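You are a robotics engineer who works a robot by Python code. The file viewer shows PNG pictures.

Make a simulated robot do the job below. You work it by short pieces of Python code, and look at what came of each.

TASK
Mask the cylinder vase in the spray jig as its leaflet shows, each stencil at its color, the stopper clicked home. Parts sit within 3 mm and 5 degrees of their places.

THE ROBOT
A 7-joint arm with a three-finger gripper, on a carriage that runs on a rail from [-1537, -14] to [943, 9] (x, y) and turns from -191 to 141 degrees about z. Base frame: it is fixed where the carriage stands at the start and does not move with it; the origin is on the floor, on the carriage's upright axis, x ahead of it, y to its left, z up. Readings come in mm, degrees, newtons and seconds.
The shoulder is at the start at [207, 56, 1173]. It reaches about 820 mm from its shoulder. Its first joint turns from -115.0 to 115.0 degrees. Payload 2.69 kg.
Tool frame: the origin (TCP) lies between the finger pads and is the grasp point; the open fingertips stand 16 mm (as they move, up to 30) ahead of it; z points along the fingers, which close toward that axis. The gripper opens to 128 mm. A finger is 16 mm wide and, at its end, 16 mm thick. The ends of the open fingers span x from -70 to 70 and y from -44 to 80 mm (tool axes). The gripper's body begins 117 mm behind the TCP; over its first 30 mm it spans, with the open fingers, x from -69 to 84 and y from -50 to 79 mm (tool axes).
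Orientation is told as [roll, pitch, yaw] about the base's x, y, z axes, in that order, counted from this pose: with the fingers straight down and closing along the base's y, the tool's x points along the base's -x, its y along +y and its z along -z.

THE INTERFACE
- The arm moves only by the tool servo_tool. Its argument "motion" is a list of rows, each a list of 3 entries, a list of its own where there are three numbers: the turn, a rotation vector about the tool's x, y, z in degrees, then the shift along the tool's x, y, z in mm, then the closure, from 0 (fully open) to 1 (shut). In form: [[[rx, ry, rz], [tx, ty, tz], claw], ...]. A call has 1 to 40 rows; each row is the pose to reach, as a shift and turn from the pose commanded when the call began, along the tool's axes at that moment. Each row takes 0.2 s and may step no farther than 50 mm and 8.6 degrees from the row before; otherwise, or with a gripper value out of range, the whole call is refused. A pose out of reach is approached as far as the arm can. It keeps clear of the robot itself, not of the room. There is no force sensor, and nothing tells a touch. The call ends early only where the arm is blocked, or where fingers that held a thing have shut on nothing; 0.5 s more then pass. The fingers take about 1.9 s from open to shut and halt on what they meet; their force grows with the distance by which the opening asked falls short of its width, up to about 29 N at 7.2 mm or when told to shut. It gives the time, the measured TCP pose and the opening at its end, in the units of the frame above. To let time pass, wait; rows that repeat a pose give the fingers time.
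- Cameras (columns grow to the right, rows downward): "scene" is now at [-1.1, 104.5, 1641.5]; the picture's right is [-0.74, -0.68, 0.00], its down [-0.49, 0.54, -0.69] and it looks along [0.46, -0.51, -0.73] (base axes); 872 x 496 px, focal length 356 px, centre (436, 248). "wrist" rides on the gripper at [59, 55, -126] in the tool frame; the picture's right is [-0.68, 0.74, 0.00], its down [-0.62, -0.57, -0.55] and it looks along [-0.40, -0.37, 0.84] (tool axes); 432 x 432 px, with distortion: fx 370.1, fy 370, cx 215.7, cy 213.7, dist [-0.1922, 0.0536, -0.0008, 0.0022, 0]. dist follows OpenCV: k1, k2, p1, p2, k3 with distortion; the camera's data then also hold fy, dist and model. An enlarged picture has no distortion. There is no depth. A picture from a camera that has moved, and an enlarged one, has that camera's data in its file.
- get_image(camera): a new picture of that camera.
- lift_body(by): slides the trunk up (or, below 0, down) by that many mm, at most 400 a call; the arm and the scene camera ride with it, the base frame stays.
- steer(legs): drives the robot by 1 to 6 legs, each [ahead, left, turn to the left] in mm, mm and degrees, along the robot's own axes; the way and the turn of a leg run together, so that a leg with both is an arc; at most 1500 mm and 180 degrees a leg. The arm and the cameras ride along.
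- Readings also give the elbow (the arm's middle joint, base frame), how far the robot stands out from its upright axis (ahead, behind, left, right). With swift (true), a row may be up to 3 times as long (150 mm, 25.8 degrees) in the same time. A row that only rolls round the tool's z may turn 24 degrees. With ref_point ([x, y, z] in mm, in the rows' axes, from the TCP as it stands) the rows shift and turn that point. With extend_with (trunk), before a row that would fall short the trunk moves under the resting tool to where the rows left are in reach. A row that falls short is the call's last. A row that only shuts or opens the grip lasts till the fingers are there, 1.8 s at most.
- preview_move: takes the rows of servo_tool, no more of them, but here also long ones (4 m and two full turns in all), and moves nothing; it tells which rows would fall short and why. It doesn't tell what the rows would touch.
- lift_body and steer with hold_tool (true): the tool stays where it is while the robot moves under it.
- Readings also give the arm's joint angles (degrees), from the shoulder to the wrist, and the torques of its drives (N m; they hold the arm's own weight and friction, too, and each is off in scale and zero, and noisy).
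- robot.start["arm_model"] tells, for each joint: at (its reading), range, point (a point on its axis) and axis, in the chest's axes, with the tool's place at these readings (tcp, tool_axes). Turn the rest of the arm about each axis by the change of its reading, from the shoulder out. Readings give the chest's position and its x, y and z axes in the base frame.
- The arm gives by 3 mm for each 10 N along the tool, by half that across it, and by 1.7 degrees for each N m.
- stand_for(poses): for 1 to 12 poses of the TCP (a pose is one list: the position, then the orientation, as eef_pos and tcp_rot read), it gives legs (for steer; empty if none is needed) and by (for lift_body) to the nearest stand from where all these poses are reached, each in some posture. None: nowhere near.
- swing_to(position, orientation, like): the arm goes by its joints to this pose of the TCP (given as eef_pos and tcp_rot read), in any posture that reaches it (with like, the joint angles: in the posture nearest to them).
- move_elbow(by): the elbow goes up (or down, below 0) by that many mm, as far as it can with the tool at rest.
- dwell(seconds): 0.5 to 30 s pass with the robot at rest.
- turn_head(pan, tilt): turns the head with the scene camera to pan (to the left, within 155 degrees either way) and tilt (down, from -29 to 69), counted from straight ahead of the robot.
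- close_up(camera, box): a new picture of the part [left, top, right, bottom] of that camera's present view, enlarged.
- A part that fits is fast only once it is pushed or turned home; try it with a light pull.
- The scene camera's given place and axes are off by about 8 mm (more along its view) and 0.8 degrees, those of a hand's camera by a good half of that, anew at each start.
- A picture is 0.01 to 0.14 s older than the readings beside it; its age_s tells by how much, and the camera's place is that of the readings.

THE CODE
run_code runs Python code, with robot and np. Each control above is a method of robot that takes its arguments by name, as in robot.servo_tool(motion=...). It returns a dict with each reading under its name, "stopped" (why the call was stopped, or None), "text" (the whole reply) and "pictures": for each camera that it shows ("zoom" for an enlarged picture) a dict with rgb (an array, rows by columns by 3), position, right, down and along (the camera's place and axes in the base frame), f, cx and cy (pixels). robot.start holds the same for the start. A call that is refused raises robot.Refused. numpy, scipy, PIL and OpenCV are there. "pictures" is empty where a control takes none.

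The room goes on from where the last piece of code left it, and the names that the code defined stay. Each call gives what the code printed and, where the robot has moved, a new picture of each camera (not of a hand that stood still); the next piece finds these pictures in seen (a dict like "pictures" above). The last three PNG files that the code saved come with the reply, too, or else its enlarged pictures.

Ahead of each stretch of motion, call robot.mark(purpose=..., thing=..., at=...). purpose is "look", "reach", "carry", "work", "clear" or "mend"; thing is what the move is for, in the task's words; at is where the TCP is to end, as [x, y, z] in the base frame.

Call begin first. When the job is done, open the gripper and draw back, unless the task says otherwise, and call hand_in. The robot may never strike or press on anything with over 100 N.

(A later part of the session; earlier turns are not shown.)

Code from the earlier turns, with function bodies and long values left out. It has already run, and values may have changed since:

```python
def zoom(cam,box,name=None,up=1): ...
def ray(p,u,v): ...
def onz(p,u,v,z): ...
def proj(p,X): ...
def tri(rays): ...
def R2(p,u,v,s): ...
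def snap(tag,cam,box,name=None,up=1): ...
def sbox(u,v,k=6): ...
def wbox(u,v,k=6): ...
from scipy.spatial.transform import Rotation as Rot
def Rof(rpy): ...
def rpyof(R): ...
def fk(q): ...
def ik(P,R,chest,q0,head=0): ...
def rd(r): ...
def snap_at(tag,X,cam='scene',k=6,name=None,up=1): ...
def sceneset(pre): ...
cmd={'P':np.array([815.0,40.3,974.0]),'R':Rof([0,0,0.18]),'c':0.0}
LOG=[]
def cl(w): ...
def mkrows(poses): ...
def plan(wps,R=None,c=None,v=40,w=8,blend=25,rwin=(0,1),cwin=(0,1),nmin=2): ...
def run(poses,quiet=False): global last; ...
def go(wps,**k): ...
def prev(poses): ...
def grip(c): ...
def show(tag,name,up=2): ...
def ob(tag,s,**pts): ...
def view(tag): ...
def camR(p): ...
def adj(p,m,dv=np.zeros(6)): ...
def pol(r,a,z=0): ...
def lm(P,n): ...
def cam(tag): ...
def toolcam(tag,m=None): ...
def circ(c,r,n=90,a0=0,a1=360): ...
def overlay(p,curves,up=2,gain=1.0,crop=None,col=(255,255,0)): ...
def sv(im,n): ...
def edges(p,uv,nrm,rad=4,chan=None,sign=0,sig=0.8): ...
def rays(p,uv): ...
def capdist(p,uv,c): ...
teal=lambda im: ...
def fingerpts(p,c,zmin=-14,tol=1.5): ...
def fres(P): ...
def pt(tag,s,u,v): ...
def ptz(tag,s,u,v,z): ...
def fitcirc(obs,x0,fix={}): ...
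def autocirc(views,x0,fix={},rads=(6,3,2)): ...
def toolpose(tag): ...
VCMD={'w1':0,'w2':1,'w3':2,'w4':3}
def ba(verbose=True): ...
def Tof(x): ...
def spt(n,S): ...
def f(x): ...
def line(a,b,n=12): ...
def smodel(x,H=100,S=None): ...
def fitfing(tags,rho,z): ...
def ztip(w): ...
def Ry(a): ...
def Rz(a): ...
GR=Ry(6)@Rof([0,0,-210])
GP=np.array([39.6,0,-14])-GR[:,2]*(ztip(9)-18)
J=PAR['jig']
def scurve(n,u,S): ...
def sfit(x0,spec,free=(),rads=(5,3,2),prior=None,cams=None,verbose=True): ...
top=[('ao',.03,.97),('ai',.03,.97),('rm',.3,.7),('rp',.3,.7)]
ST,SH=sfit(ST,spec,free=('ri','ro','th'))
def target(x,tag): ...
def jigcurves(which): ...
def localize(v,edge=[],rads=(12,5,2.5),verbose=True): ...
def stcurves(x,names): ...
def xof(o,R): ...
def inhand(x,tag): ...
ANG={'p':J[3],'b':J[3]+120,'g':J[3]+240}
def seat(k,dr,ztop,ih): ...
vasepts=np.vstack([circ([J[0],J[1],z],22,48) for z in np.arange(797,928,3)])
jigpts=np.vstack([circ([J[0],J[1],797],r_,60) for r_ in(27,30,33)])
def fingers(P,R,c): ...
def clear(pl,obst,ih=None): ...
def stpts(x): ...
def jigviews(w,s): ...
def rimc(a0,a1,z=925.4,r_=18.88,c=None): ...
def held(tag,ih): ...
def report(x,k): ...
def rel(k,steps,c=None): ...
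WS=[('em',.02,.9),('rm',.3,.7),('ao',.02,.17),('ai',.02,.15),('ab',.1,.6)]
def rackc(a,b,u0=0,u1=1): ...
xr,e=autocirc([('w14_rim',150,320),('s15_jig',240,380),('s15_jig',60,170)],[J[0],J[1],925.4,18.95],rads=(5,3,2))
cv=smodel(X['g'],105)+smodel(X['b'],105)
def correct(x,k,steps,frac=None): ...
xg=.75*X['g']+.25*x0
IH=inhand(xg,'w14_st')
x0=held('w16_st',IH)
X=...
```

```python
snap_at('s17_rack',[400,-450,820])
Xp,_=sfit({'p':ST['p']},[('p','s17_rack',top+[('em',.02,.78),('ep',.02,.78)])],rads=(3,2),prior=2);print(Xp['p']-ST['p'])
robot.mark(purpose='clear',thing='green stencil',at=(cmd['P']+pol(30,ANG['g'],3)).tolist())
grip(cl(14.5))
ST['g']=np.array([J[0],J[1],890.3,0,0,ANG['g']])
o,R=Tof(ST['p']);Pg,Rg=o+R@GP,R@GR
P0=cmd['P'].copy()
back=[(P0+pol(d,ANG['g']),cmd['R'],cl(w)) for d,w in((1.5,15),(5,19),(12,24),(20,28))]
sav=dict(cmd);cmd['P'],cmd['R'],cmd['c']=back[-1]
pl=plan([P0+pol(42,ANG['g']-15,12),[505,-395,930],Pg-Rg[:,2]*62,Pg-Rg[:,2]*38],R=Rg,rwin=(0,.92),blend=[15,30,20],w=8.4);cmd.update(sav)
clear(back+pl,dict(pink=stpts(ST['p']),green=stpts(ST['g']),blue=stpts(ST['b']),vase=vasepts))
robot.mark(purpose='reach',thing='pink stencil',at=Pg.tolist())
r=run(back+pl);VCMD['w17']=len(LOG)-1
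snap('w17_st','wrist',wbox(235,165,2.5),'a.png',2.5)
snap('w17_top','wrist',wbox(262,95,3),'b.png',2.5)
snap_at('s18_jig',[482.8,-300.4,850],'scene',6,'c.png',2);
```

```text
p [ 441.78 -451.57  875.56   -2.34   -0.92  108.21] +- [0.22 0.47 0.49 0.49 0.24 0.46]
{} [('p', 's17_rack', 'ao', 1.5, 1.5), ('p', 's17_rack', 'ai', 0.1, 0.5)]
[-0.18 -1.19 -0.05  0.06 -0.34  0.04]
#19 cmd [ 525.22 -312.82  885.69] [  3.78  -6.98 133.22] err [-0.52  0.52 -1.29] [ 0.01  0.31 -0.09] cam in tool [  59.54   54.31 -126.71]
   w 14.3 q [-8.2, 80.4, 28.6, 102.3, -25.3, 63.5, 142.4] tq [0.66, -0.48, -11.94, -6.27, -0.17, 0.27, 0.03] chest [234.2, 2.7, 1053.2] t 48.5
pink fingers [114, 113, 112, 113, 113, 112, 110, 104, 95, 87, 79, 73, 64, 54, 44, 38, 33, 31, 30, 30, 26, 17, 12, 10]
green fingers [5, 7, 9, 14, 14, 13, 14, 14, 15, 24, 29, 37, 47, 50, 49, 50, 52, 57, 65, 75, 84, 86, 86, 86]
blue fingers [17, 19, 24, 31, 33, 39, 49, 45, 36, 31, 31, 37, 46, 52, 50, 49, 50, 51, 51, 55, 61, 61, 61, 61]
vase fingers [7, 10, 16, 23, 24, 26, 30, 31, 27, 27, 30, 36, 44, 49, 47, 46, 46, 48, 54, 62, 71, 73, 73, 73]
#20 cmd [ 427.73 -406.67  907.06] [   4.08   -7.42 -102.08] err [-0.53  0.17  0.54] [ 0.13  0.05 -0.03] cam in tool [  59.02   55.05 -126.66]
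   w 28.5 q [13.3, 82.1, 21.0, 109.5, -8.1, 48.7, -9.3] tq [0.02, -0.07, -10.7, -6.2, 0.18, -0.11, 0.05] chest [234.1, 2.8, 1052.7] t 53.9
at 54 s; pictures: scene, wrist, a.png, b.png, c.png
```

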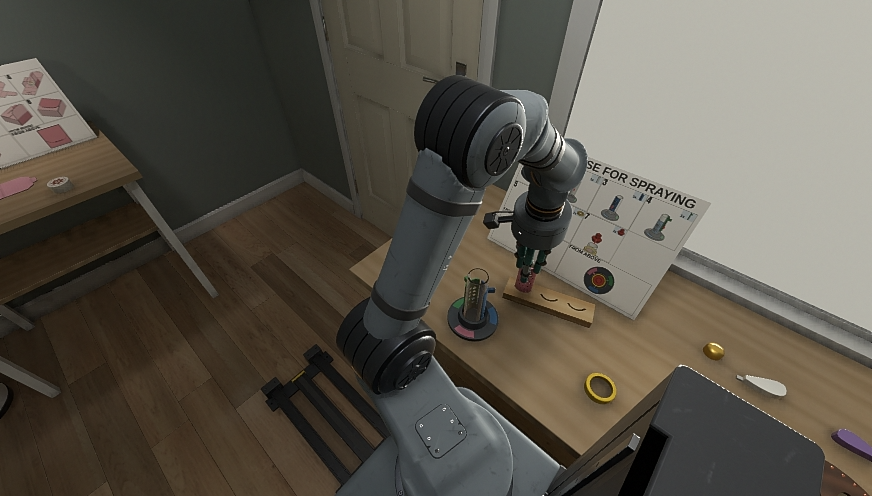

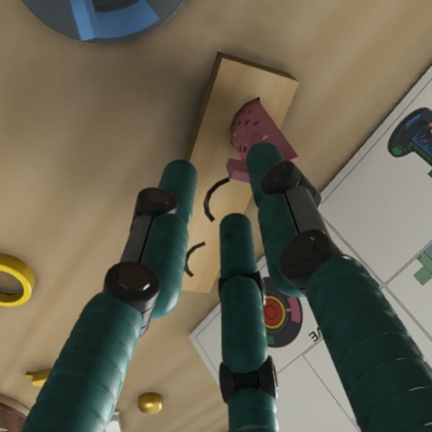

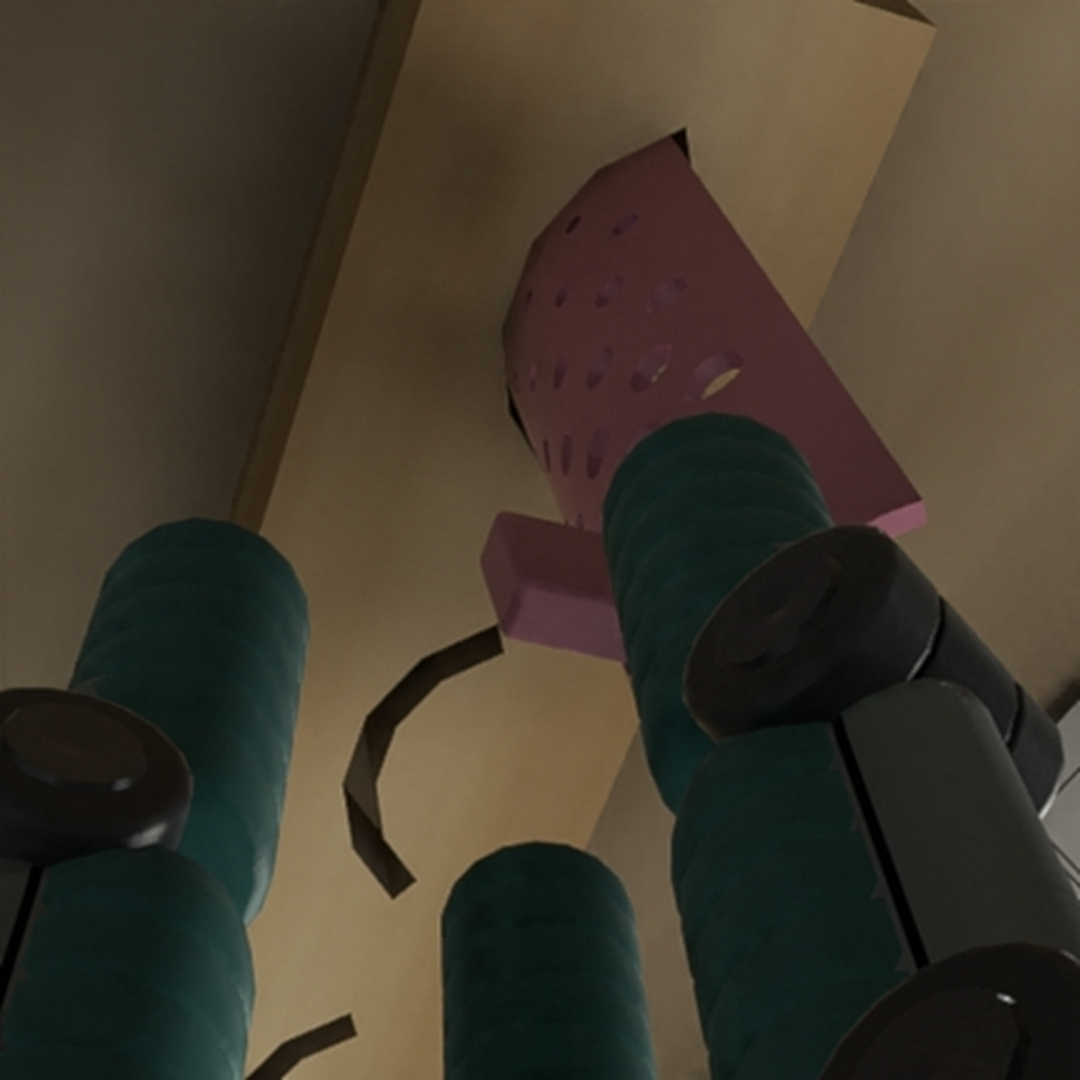

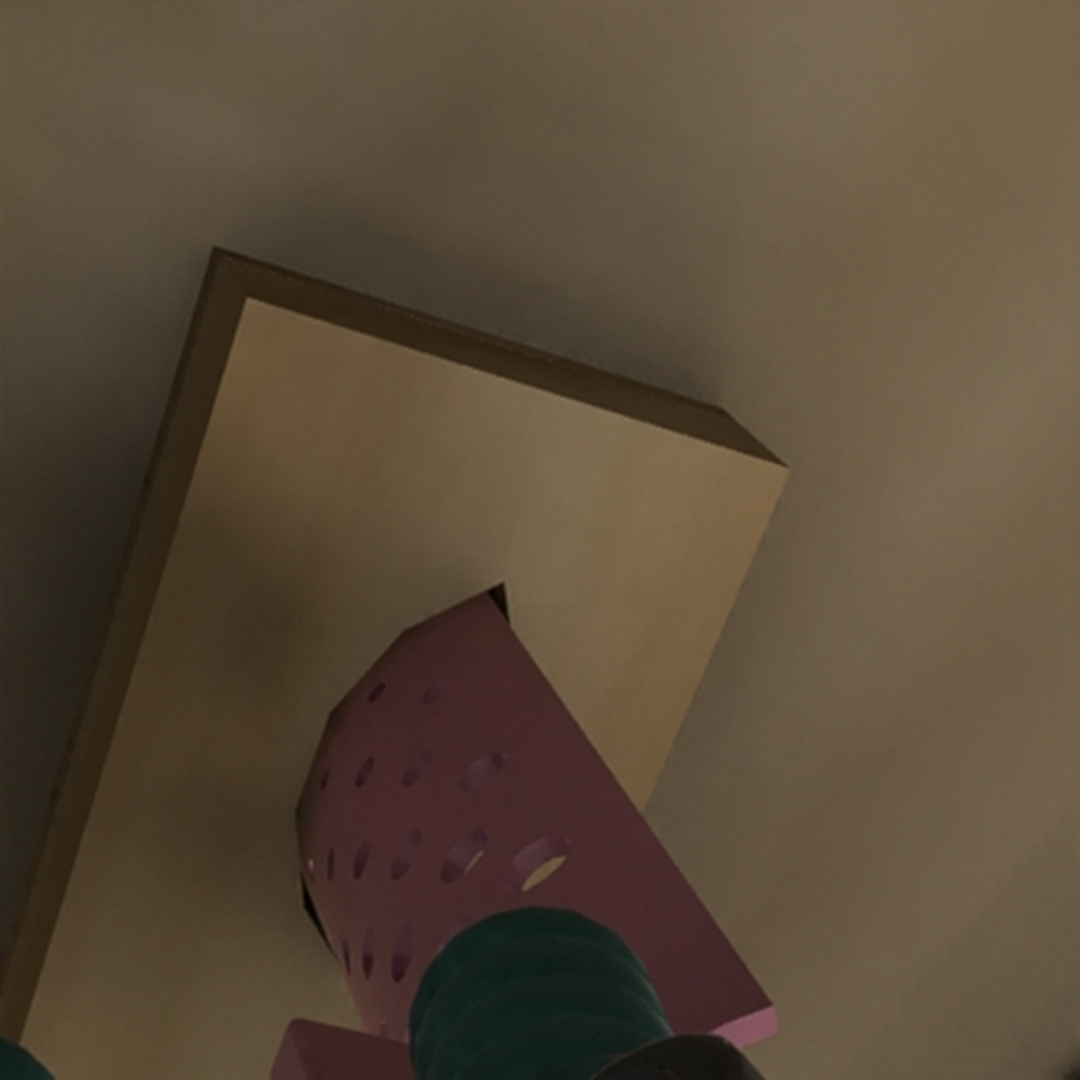

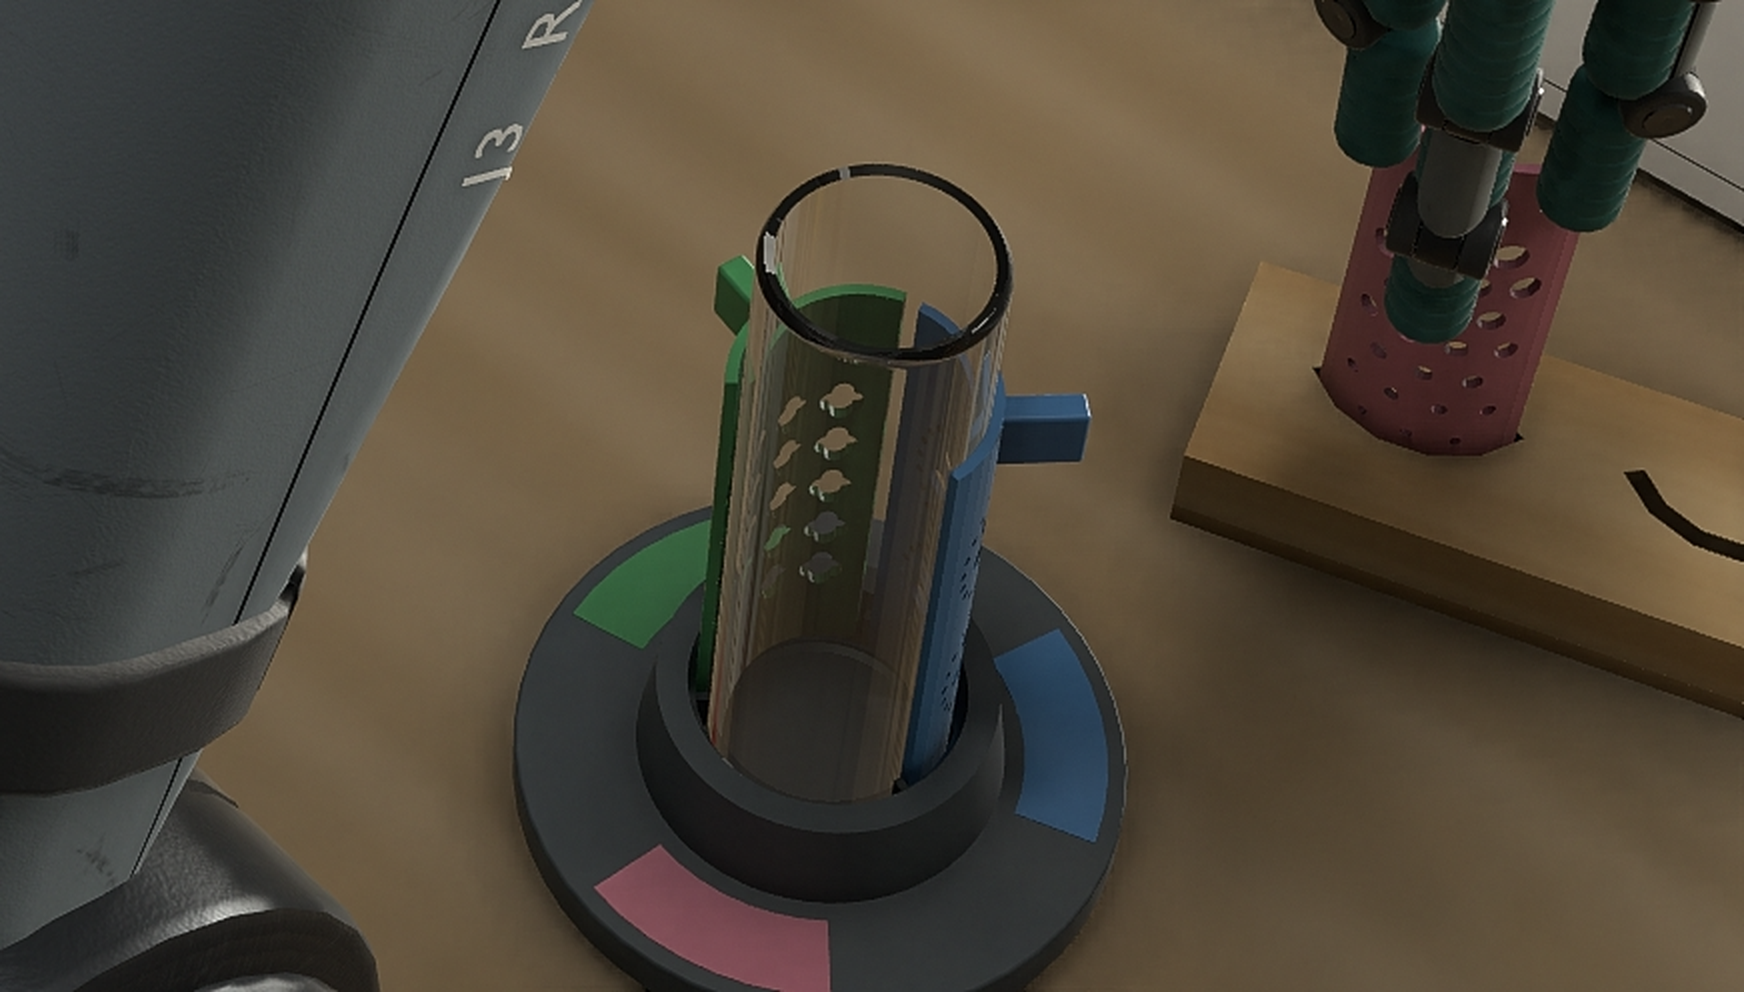

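```python
snap('w17_jig','wrist',wbox(110,40,3));snap('w17_ring','wrist',wbox(20,280,5));snap('w17_leaf','wrist',wbox(200,325,6),'b.png',2.5)
ob('w17_top',2.5,Ra=(246,296),Ta=(215,246),Rb=(790,467),Tb=(722,406),Sp1=(504,581))
localize('w17',[('w17_jig',[lambda u:J[:3]+pol(J[5],ANG['b']+4+21*u),jigcurves('b')[2]])],rads=(4,2))
xp=np.array([443.1,-454.2,874.65,0,0,108.4])
Xp,_=sfit({'p':xp},[('p','s17_rack',top+[('em',.02,.78),('ep',.02,.78)]),('p','w17_st',[('em',.02,.75),('rm',.3,.7),('ao',.01,.07)])],rads=(8,4,3,2),prior=.5)
cv=smodel(Xp['p'],88)
u,v=proj(cam('s17_rack'),[435,-430,835])
sv(np.hstack([overlay(cam('w17_st'),cv,2,1.4),overlay(cam('s17_rack'),cv,4,1.4,[int(u)-108,int(v)-108,int(u)+108,int(v)+108])]),'a.png')
```

```text
w17 n 26 med 0.31 inl 0.85 tool err [ 0.22 -0.63  0.22] [-0.04 -0.05 -0.1 ]
p [ 442.69 -454.33  874.96   -0.11   -0.14  107.92] +- [0.13 0.24 0.34 0.23 0.08 0.42]
{} []
at 54 s; pictures: b.png, a.png
```

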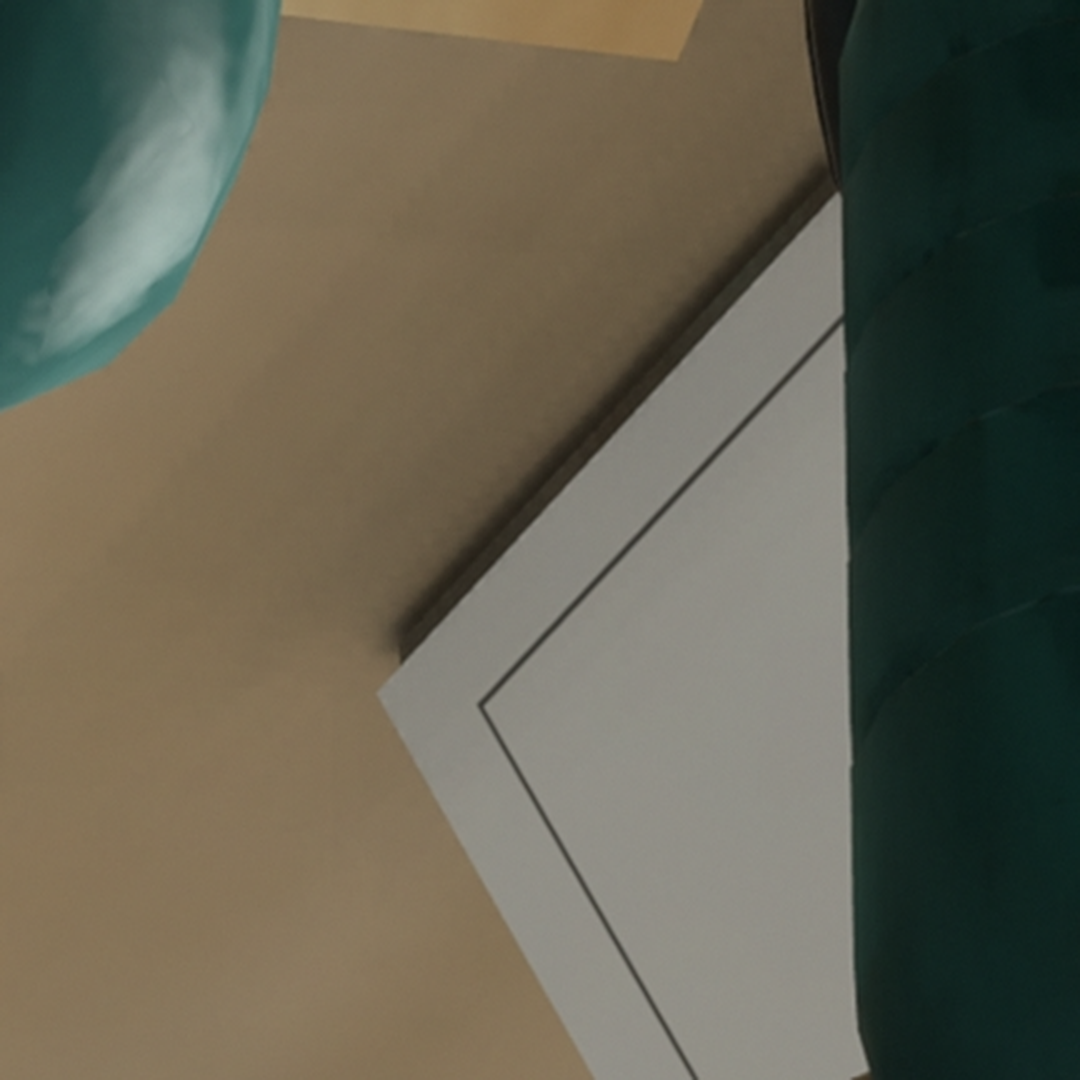

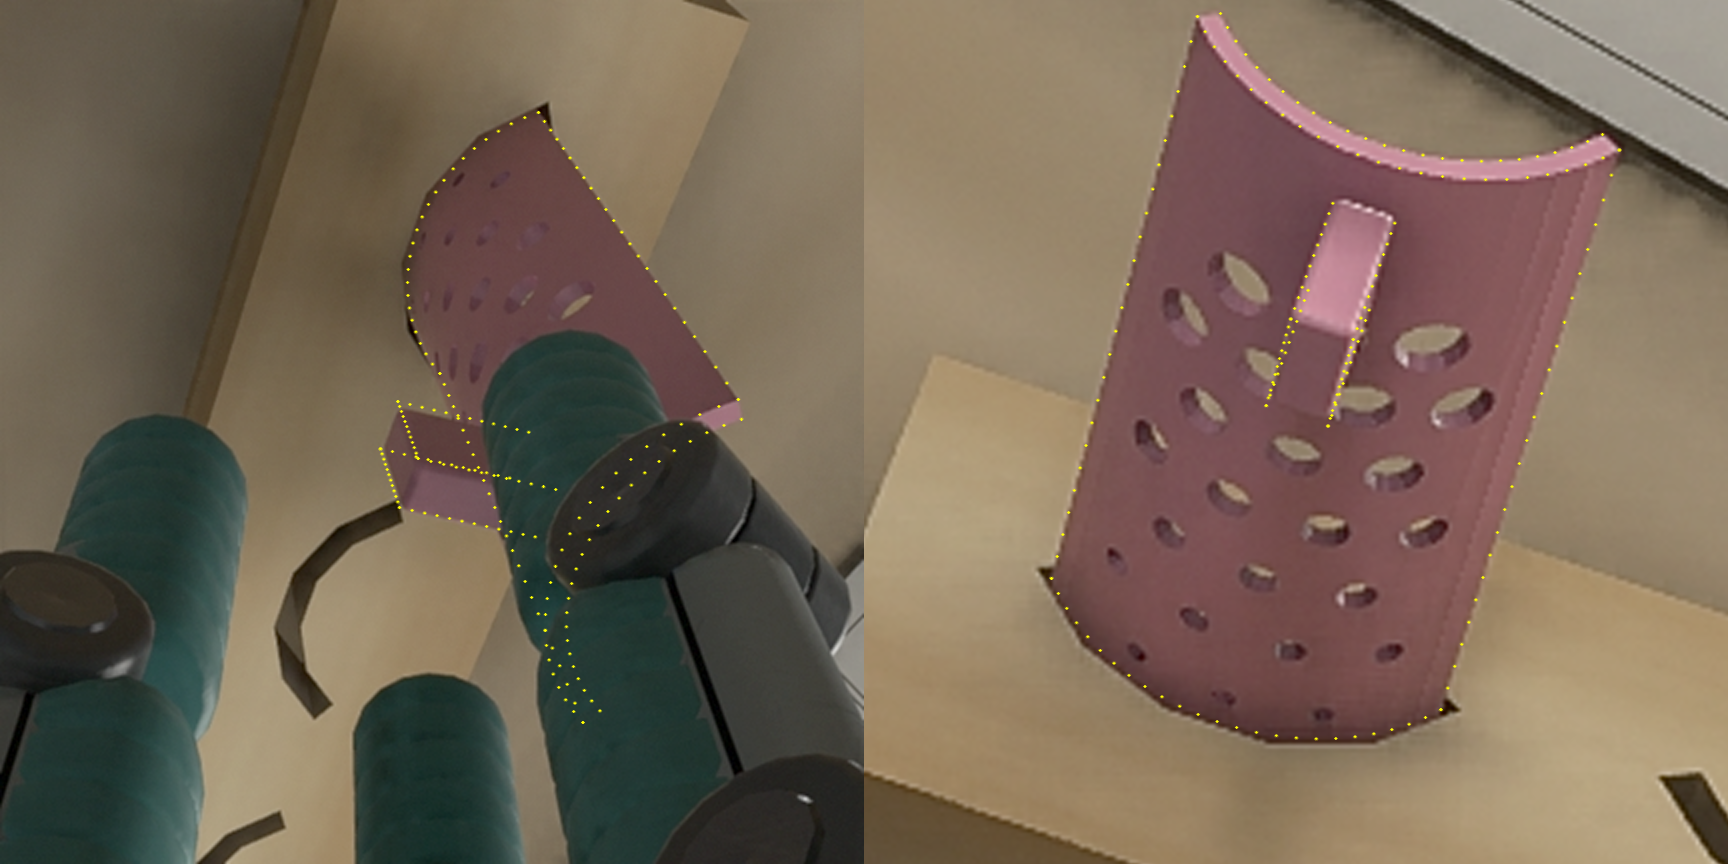

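```python
ST['p']=Xp['p']
Pg,Rg=target(ST['p'],'w17_st');Pg=Pg+pol(.2,108,-.3)
robot.mark(purpose='reach',thing='pink stencil',at=Pg.tolist())
r=run(plan([Pg],R=Rg,c=cl(20),v=14,rwin=(0,.6))+[(Pg,Rg,1.0)])
assert 7.5<r['gripper_width']<10.5
robot.mark(purpose='carry',thing='pink stencil',at=seat('p',0,890,(GP,GR))[0].tolist())
r=go([Pg+[0,0,42]],v=12)
snap('w18_st','wrist',wbox(262,160,3.2));snap('w18_top','wrist',wbox(245,125,2.2),'a.png',2.5);snap('w18_jig','wrist',wbox(110,40,3));snap('w18_leaf','wrist',wbox(200,325,6),'c.png',2.5)
snap_at('s19_st',[420,-430,850],'scene',6,'b.png',2);VCMD['w18']=len(LOG)-1
```

```text
#21 cmd [ 429.93 -414.89  869.94] [   3.12   -5.24 -102.13] err [ 0.97  0.69 -0.04] [ 0.07  0.1  -0.08] cam in tool [  59.87   54.09 -127.02]
   w 8.7 q [13.8, 80.5, 27.6, 108.1, -8.1, 44.9, -6.5] tq [0.7, -0.31, -11.87, -6.27, 0.09, 0.01, 0.02] chest [234.2, 2.7, 1052.7] t 56.4
#22 cmd [ 429.93 -414.89  911.94] [   3.12   -5.24 -102.13] err [ 1.17 -0.81  0.56] [ 0.07  0.1  -0.08] cam in tool [  59.78   55.21 -126.15]
   w 8.7 q [15.9, 78.2, 22.1, 105.7, -11.3, 54.3, -8.2] tq [0.08, -0.27, -11.36, -6.4, 0.15, -0.07, 0.02] chest [234.2, 2.8, 1052.7] t 58.1
at 58 s; pictures: scene, wrist, a.png, c.png, b.png
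```

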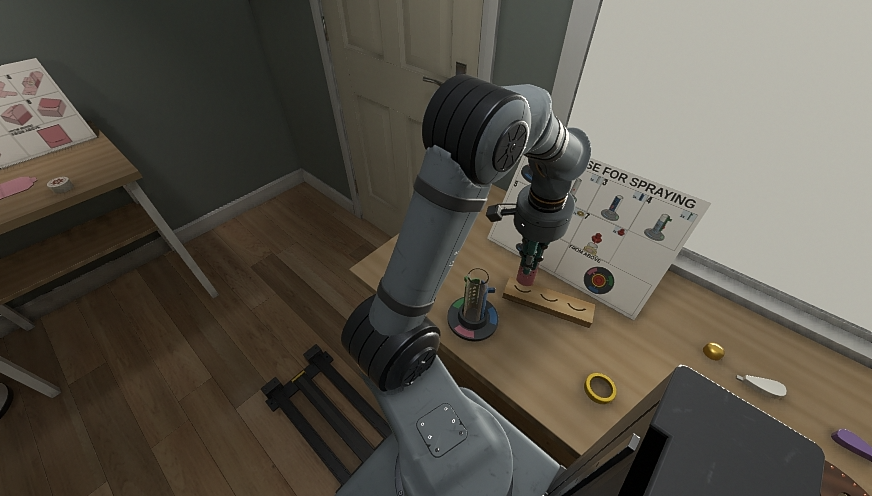

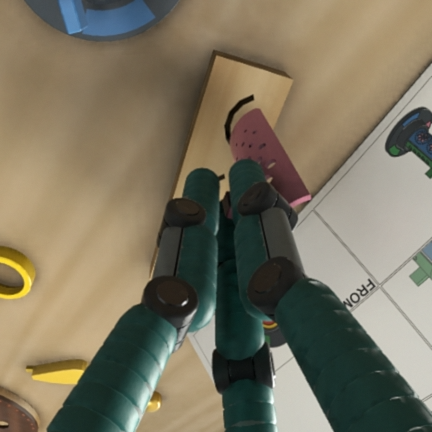

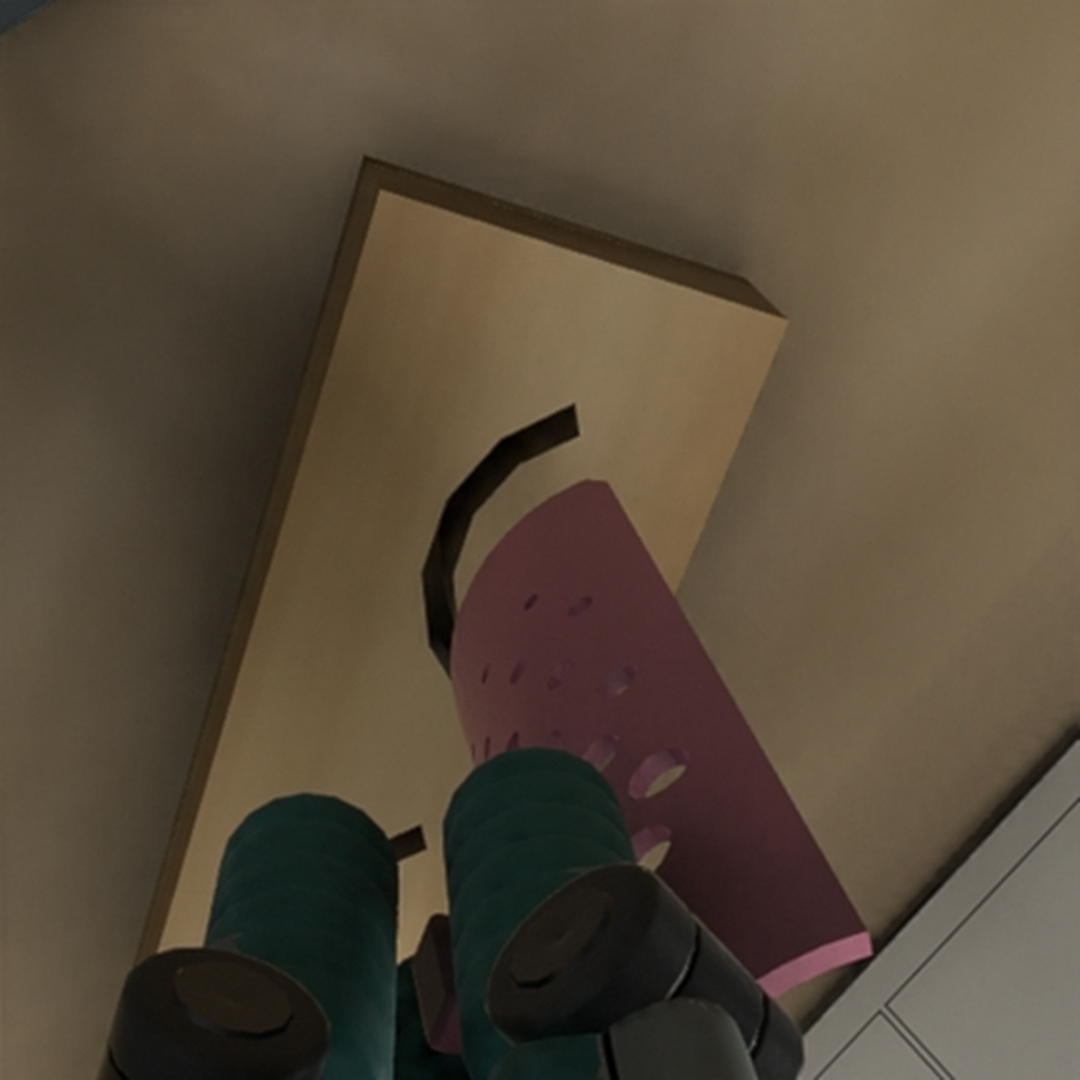

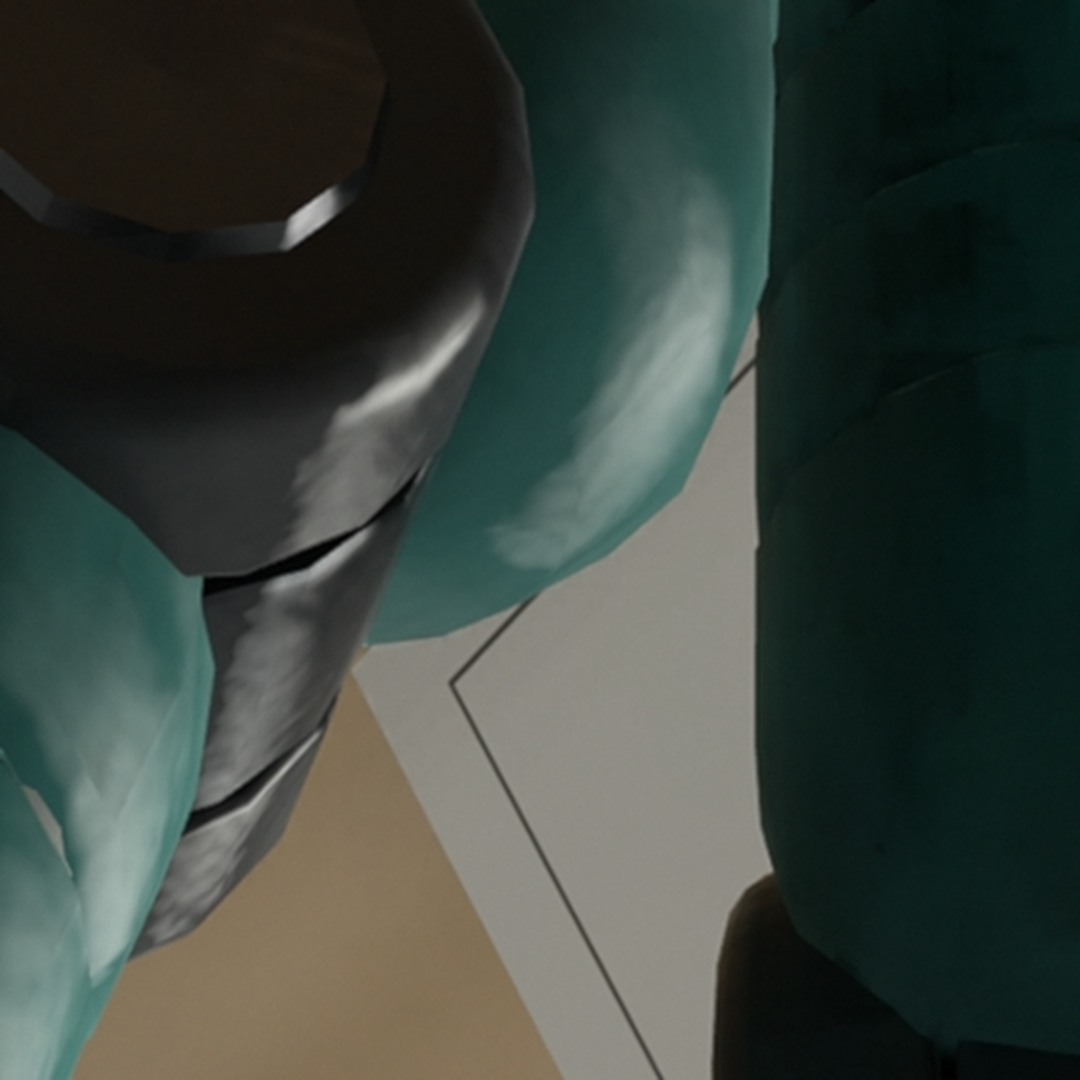

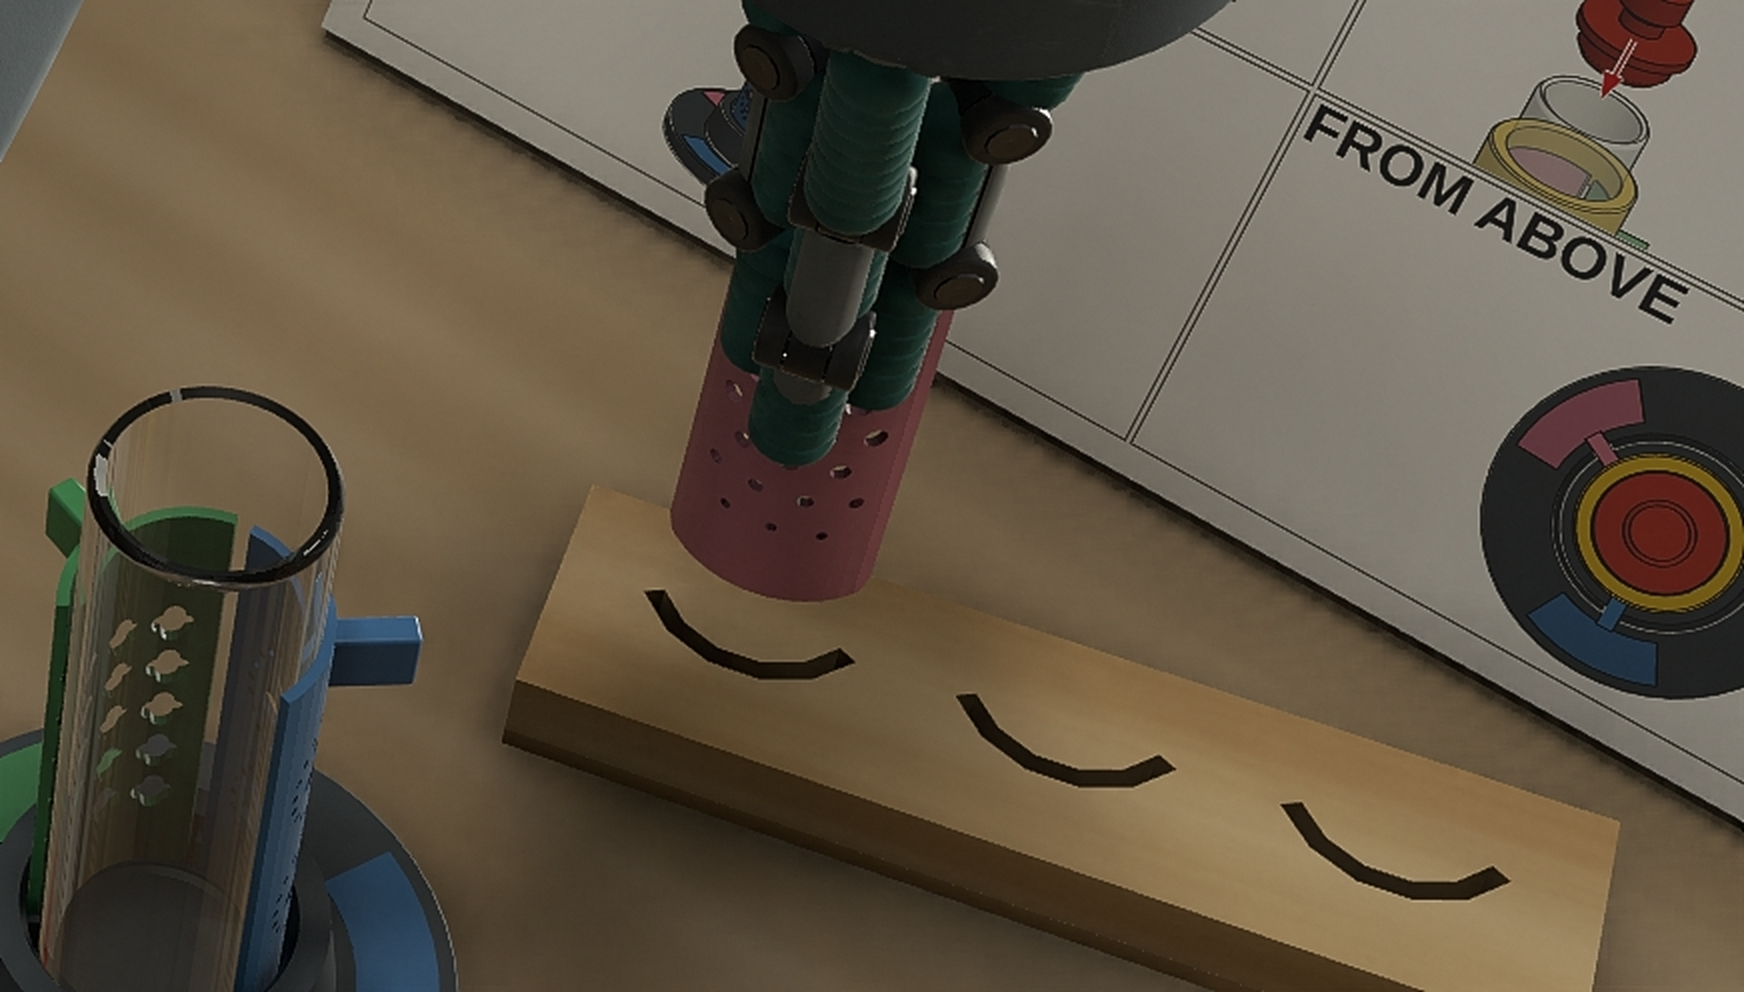

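```python
ob('w18_top',2.5,Ra=(379,188),Ta=(364,155),Rb=(789,320),Tb=(744,278),Sp1=(576,402),L1=(886,1008));ob('w18_leaf',2.5,L3=(451,684))
localize('w18',[('w18_jig',[lambda u:J[:3]+pol(J[5],ANG['b']+4+21*u),jigcurves('b')[2]])],rads=(4,2))
ob('s19_st',2,L1=(1129,441));localize('s19',[('s19_st',[jigcurves('b')[2]])])
x0=held('w18_st',(GP,GR))
X,S_=sfit({'p':x0},[('p','w18_st',WS),('p','s19_st',[('em',.4,.9),('ep',.25,.9),('ab',.1,.9)])],rads=(8,5,3,2,2),prior=.5)
IH=inhand(X['p'],'w18_st');print(IH[0],Rot.from_matrix(IH[1]@GR.T).as_rotvec(degrees=True))
Ph,Rh=seat('p',4.5,907,IH)
pl=plan([[385,-350,920],[392,-238,920],Ph+pol(40,ANG['p'],10),Ph],R=Rh,rwin=(.02,.8),blend=[35,35,22],w=8.4,v=22)
clear(pl,dict(green=stpts(ST['g']),blue=stpts(ST['b']),vase=vasepts,jig=jigpts),IH);prev(pl);print(len(pl))
cv=smodel(X['p'],105)
sv(np.hstack([overlay(cam('w18_st'),cv,2,1.4),overlay(cam('s19_st'),cv,4,1.4,[300,100,516,316])]),'a.png')
```

```text
w18 n 30 med 0.34 inl 0.77 tool err [0.77 0.02 1.23] [-0.05  0.12 -0.03]
s19 n 4 med 0.15 inl 1.0 [-0.02  0.    0.   -0.01  0.    0.01]
p [ 442.74 -453.85  917.2     0.27   -0.26  107.04] +- [0.2  0.32 0.31 0.11 0.07 0.69]
{} [('p', 'w18_st', 'ab', -1.3, 1.3)]
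[40.79  0.11 -4.16] [0.39 0.29 0.95]
green fingers [94, 92, 88, 86, 84, 83, 83, 84, 91, 90, 84, 74, 64, 49, 33, 23, 20]
green held [108, 105, 99, 92, 87, 81, 76, 74, 78, 79, 71, 59, 49, 36, 19, 10, 6]
blue fingers [72, 68, 62, 58, 53, 51, 51, 51, 53, 57, 59, 58, 58, 48, 33, 23, 20]
blue held [90, 84, 77, 69, 58, 48, 41, 41, 42, 43, 44, 45, 48, 35, 19, 10, 6]
vase fingers [84, 80, 76, 71, 66, 60, 55, 51, 53, 56, 55, 50, 46, 37, 21, 11, 8]
vase held [102, 97, 91, 84, 74, 64, 54, 46, 44, 44, 41, 36, 33, 27, 13, 5, 3]
jig fingers [118, 116, 114, 114, 113, 110, 108, 106, 107, 108, 107, 103, 99, 92, 84, 80, 79]
jig held [99, 93, 84, 75, 67, 57, 48, 41, 39, 39, 36, 31, 28, 20, 8, 4, 4]
every row is in reach
17
at 58 s; pictures: scene, wrist, a.png
```

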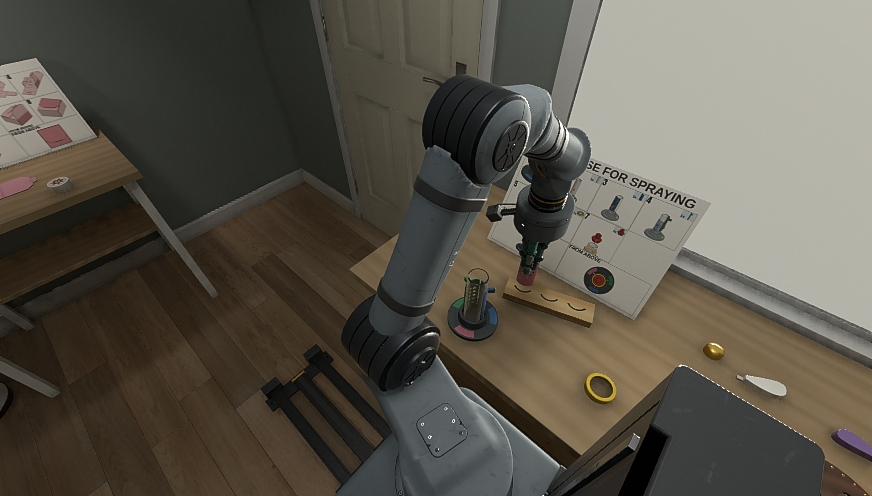

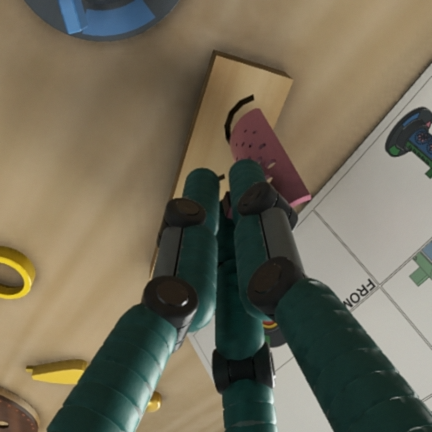

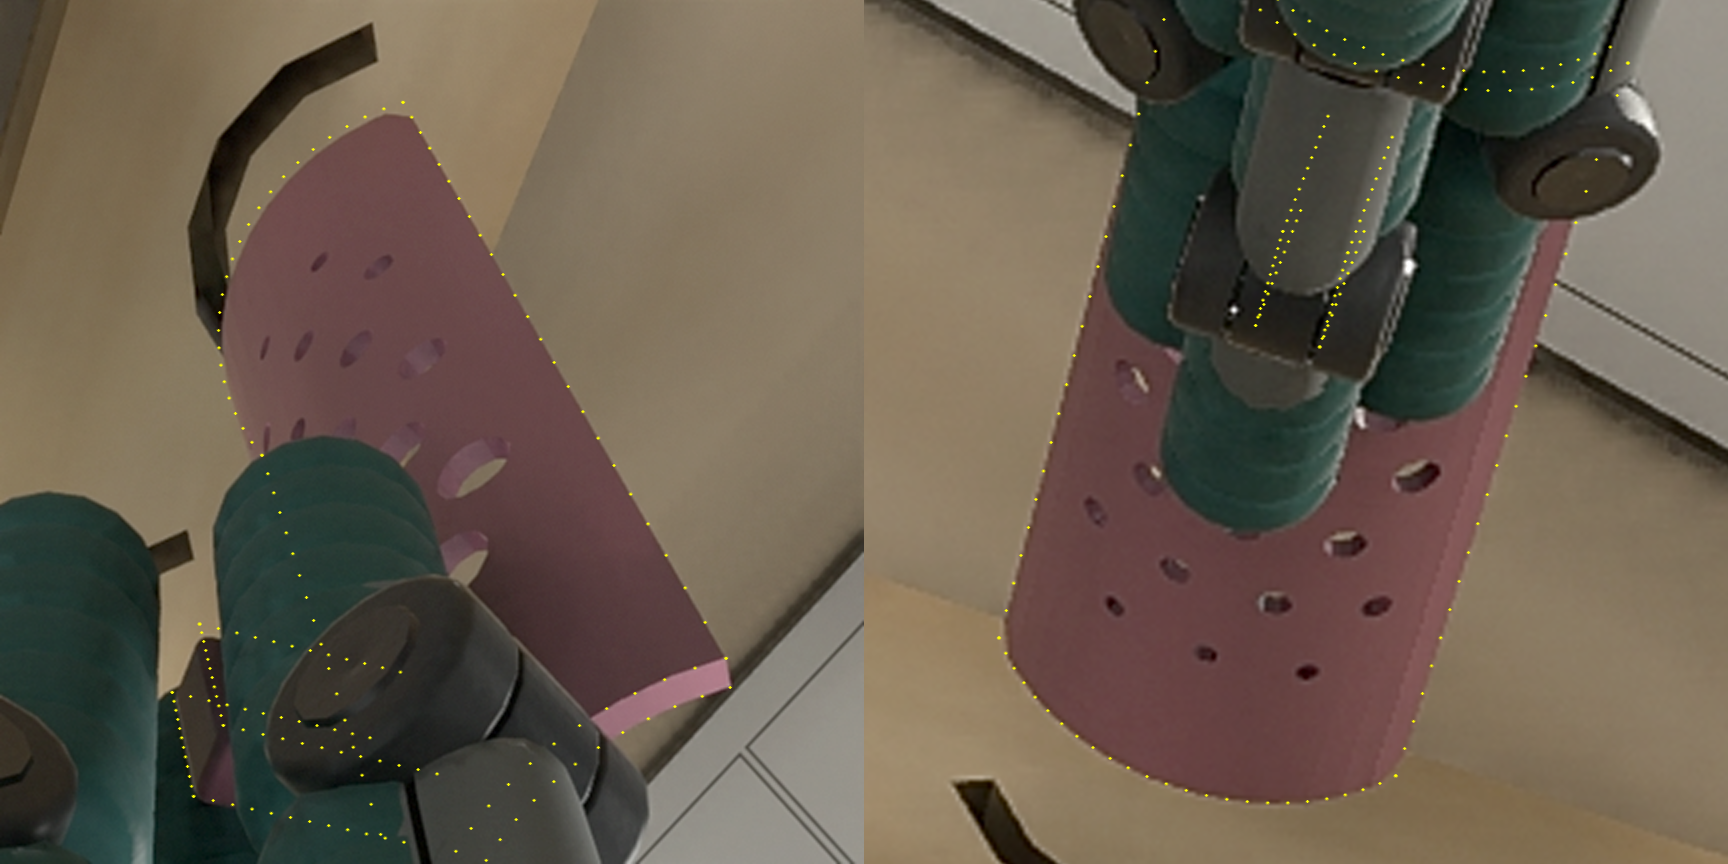

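```python
IH=(np.array([41.0,0,-4.2]),Rot.from_rotvec([.15,.2,.2],degrees=True).as_matrix()@GR)
Ph,Rh=seat('p',4.5,907,IH)
r=go([[392,-350,920],[398,-236,920],Ph+pol(40,ANG['p'],10),Ph],R=Rh,rwin=(.02,.8),blend=[35,35,22],w=8.4,v=22)
jigviews('w19','s20');snap('w19_rim','wrist',wbox(335,230,2.6))
localize('w19',[('w19_jig',jigcurves('pg'))]);localize('s20',[('s20_jig',jigcurves('bp'))])
report(held('w19_st',IH),'p')
```

```text
#23 cmd [ 471.84 -256.5   902.8 ] [   2.98   -5.44 -105.79] err [1.06 1.8  0.2 ] [ 0.32 -0.11 -0.21] cam in tool [  59.62   55.88 -126.4 ]
   w 8.7 q [-7.5, 94.1, 7.3, 131.4, -8.8, 41.2, 7.3] tq [0.02, -0.26, -7.94, -5.75, 0.18, -0.09, -0.01] chest [234.4, 2.6, 1053.3] t 61.5
w19 n 64 med 0.21 inl 1.0 tool err [0.43 0.32 0.21] [ 0.15 -0.12 -0.11]
s20 n 58 med 0.38 inl 1.0 [-0.02  0.04  0.12 -0.01 -0.   -0.01]
top centre (rad,tan,z) [  4.7   -0.41 907.12] | r 25.52 a -48.0 | r 27.01 a -1.0 | r 24.94 a 46.6 
bottom centre (rad,tan,z) [  4.92  -0.68 802.12] | r 25.87 a -48.1 | r 27.24 a -1.5 | r 24.89 a 45.8
at 62 s; pictures: scene, wrist, a.png, b.png
```

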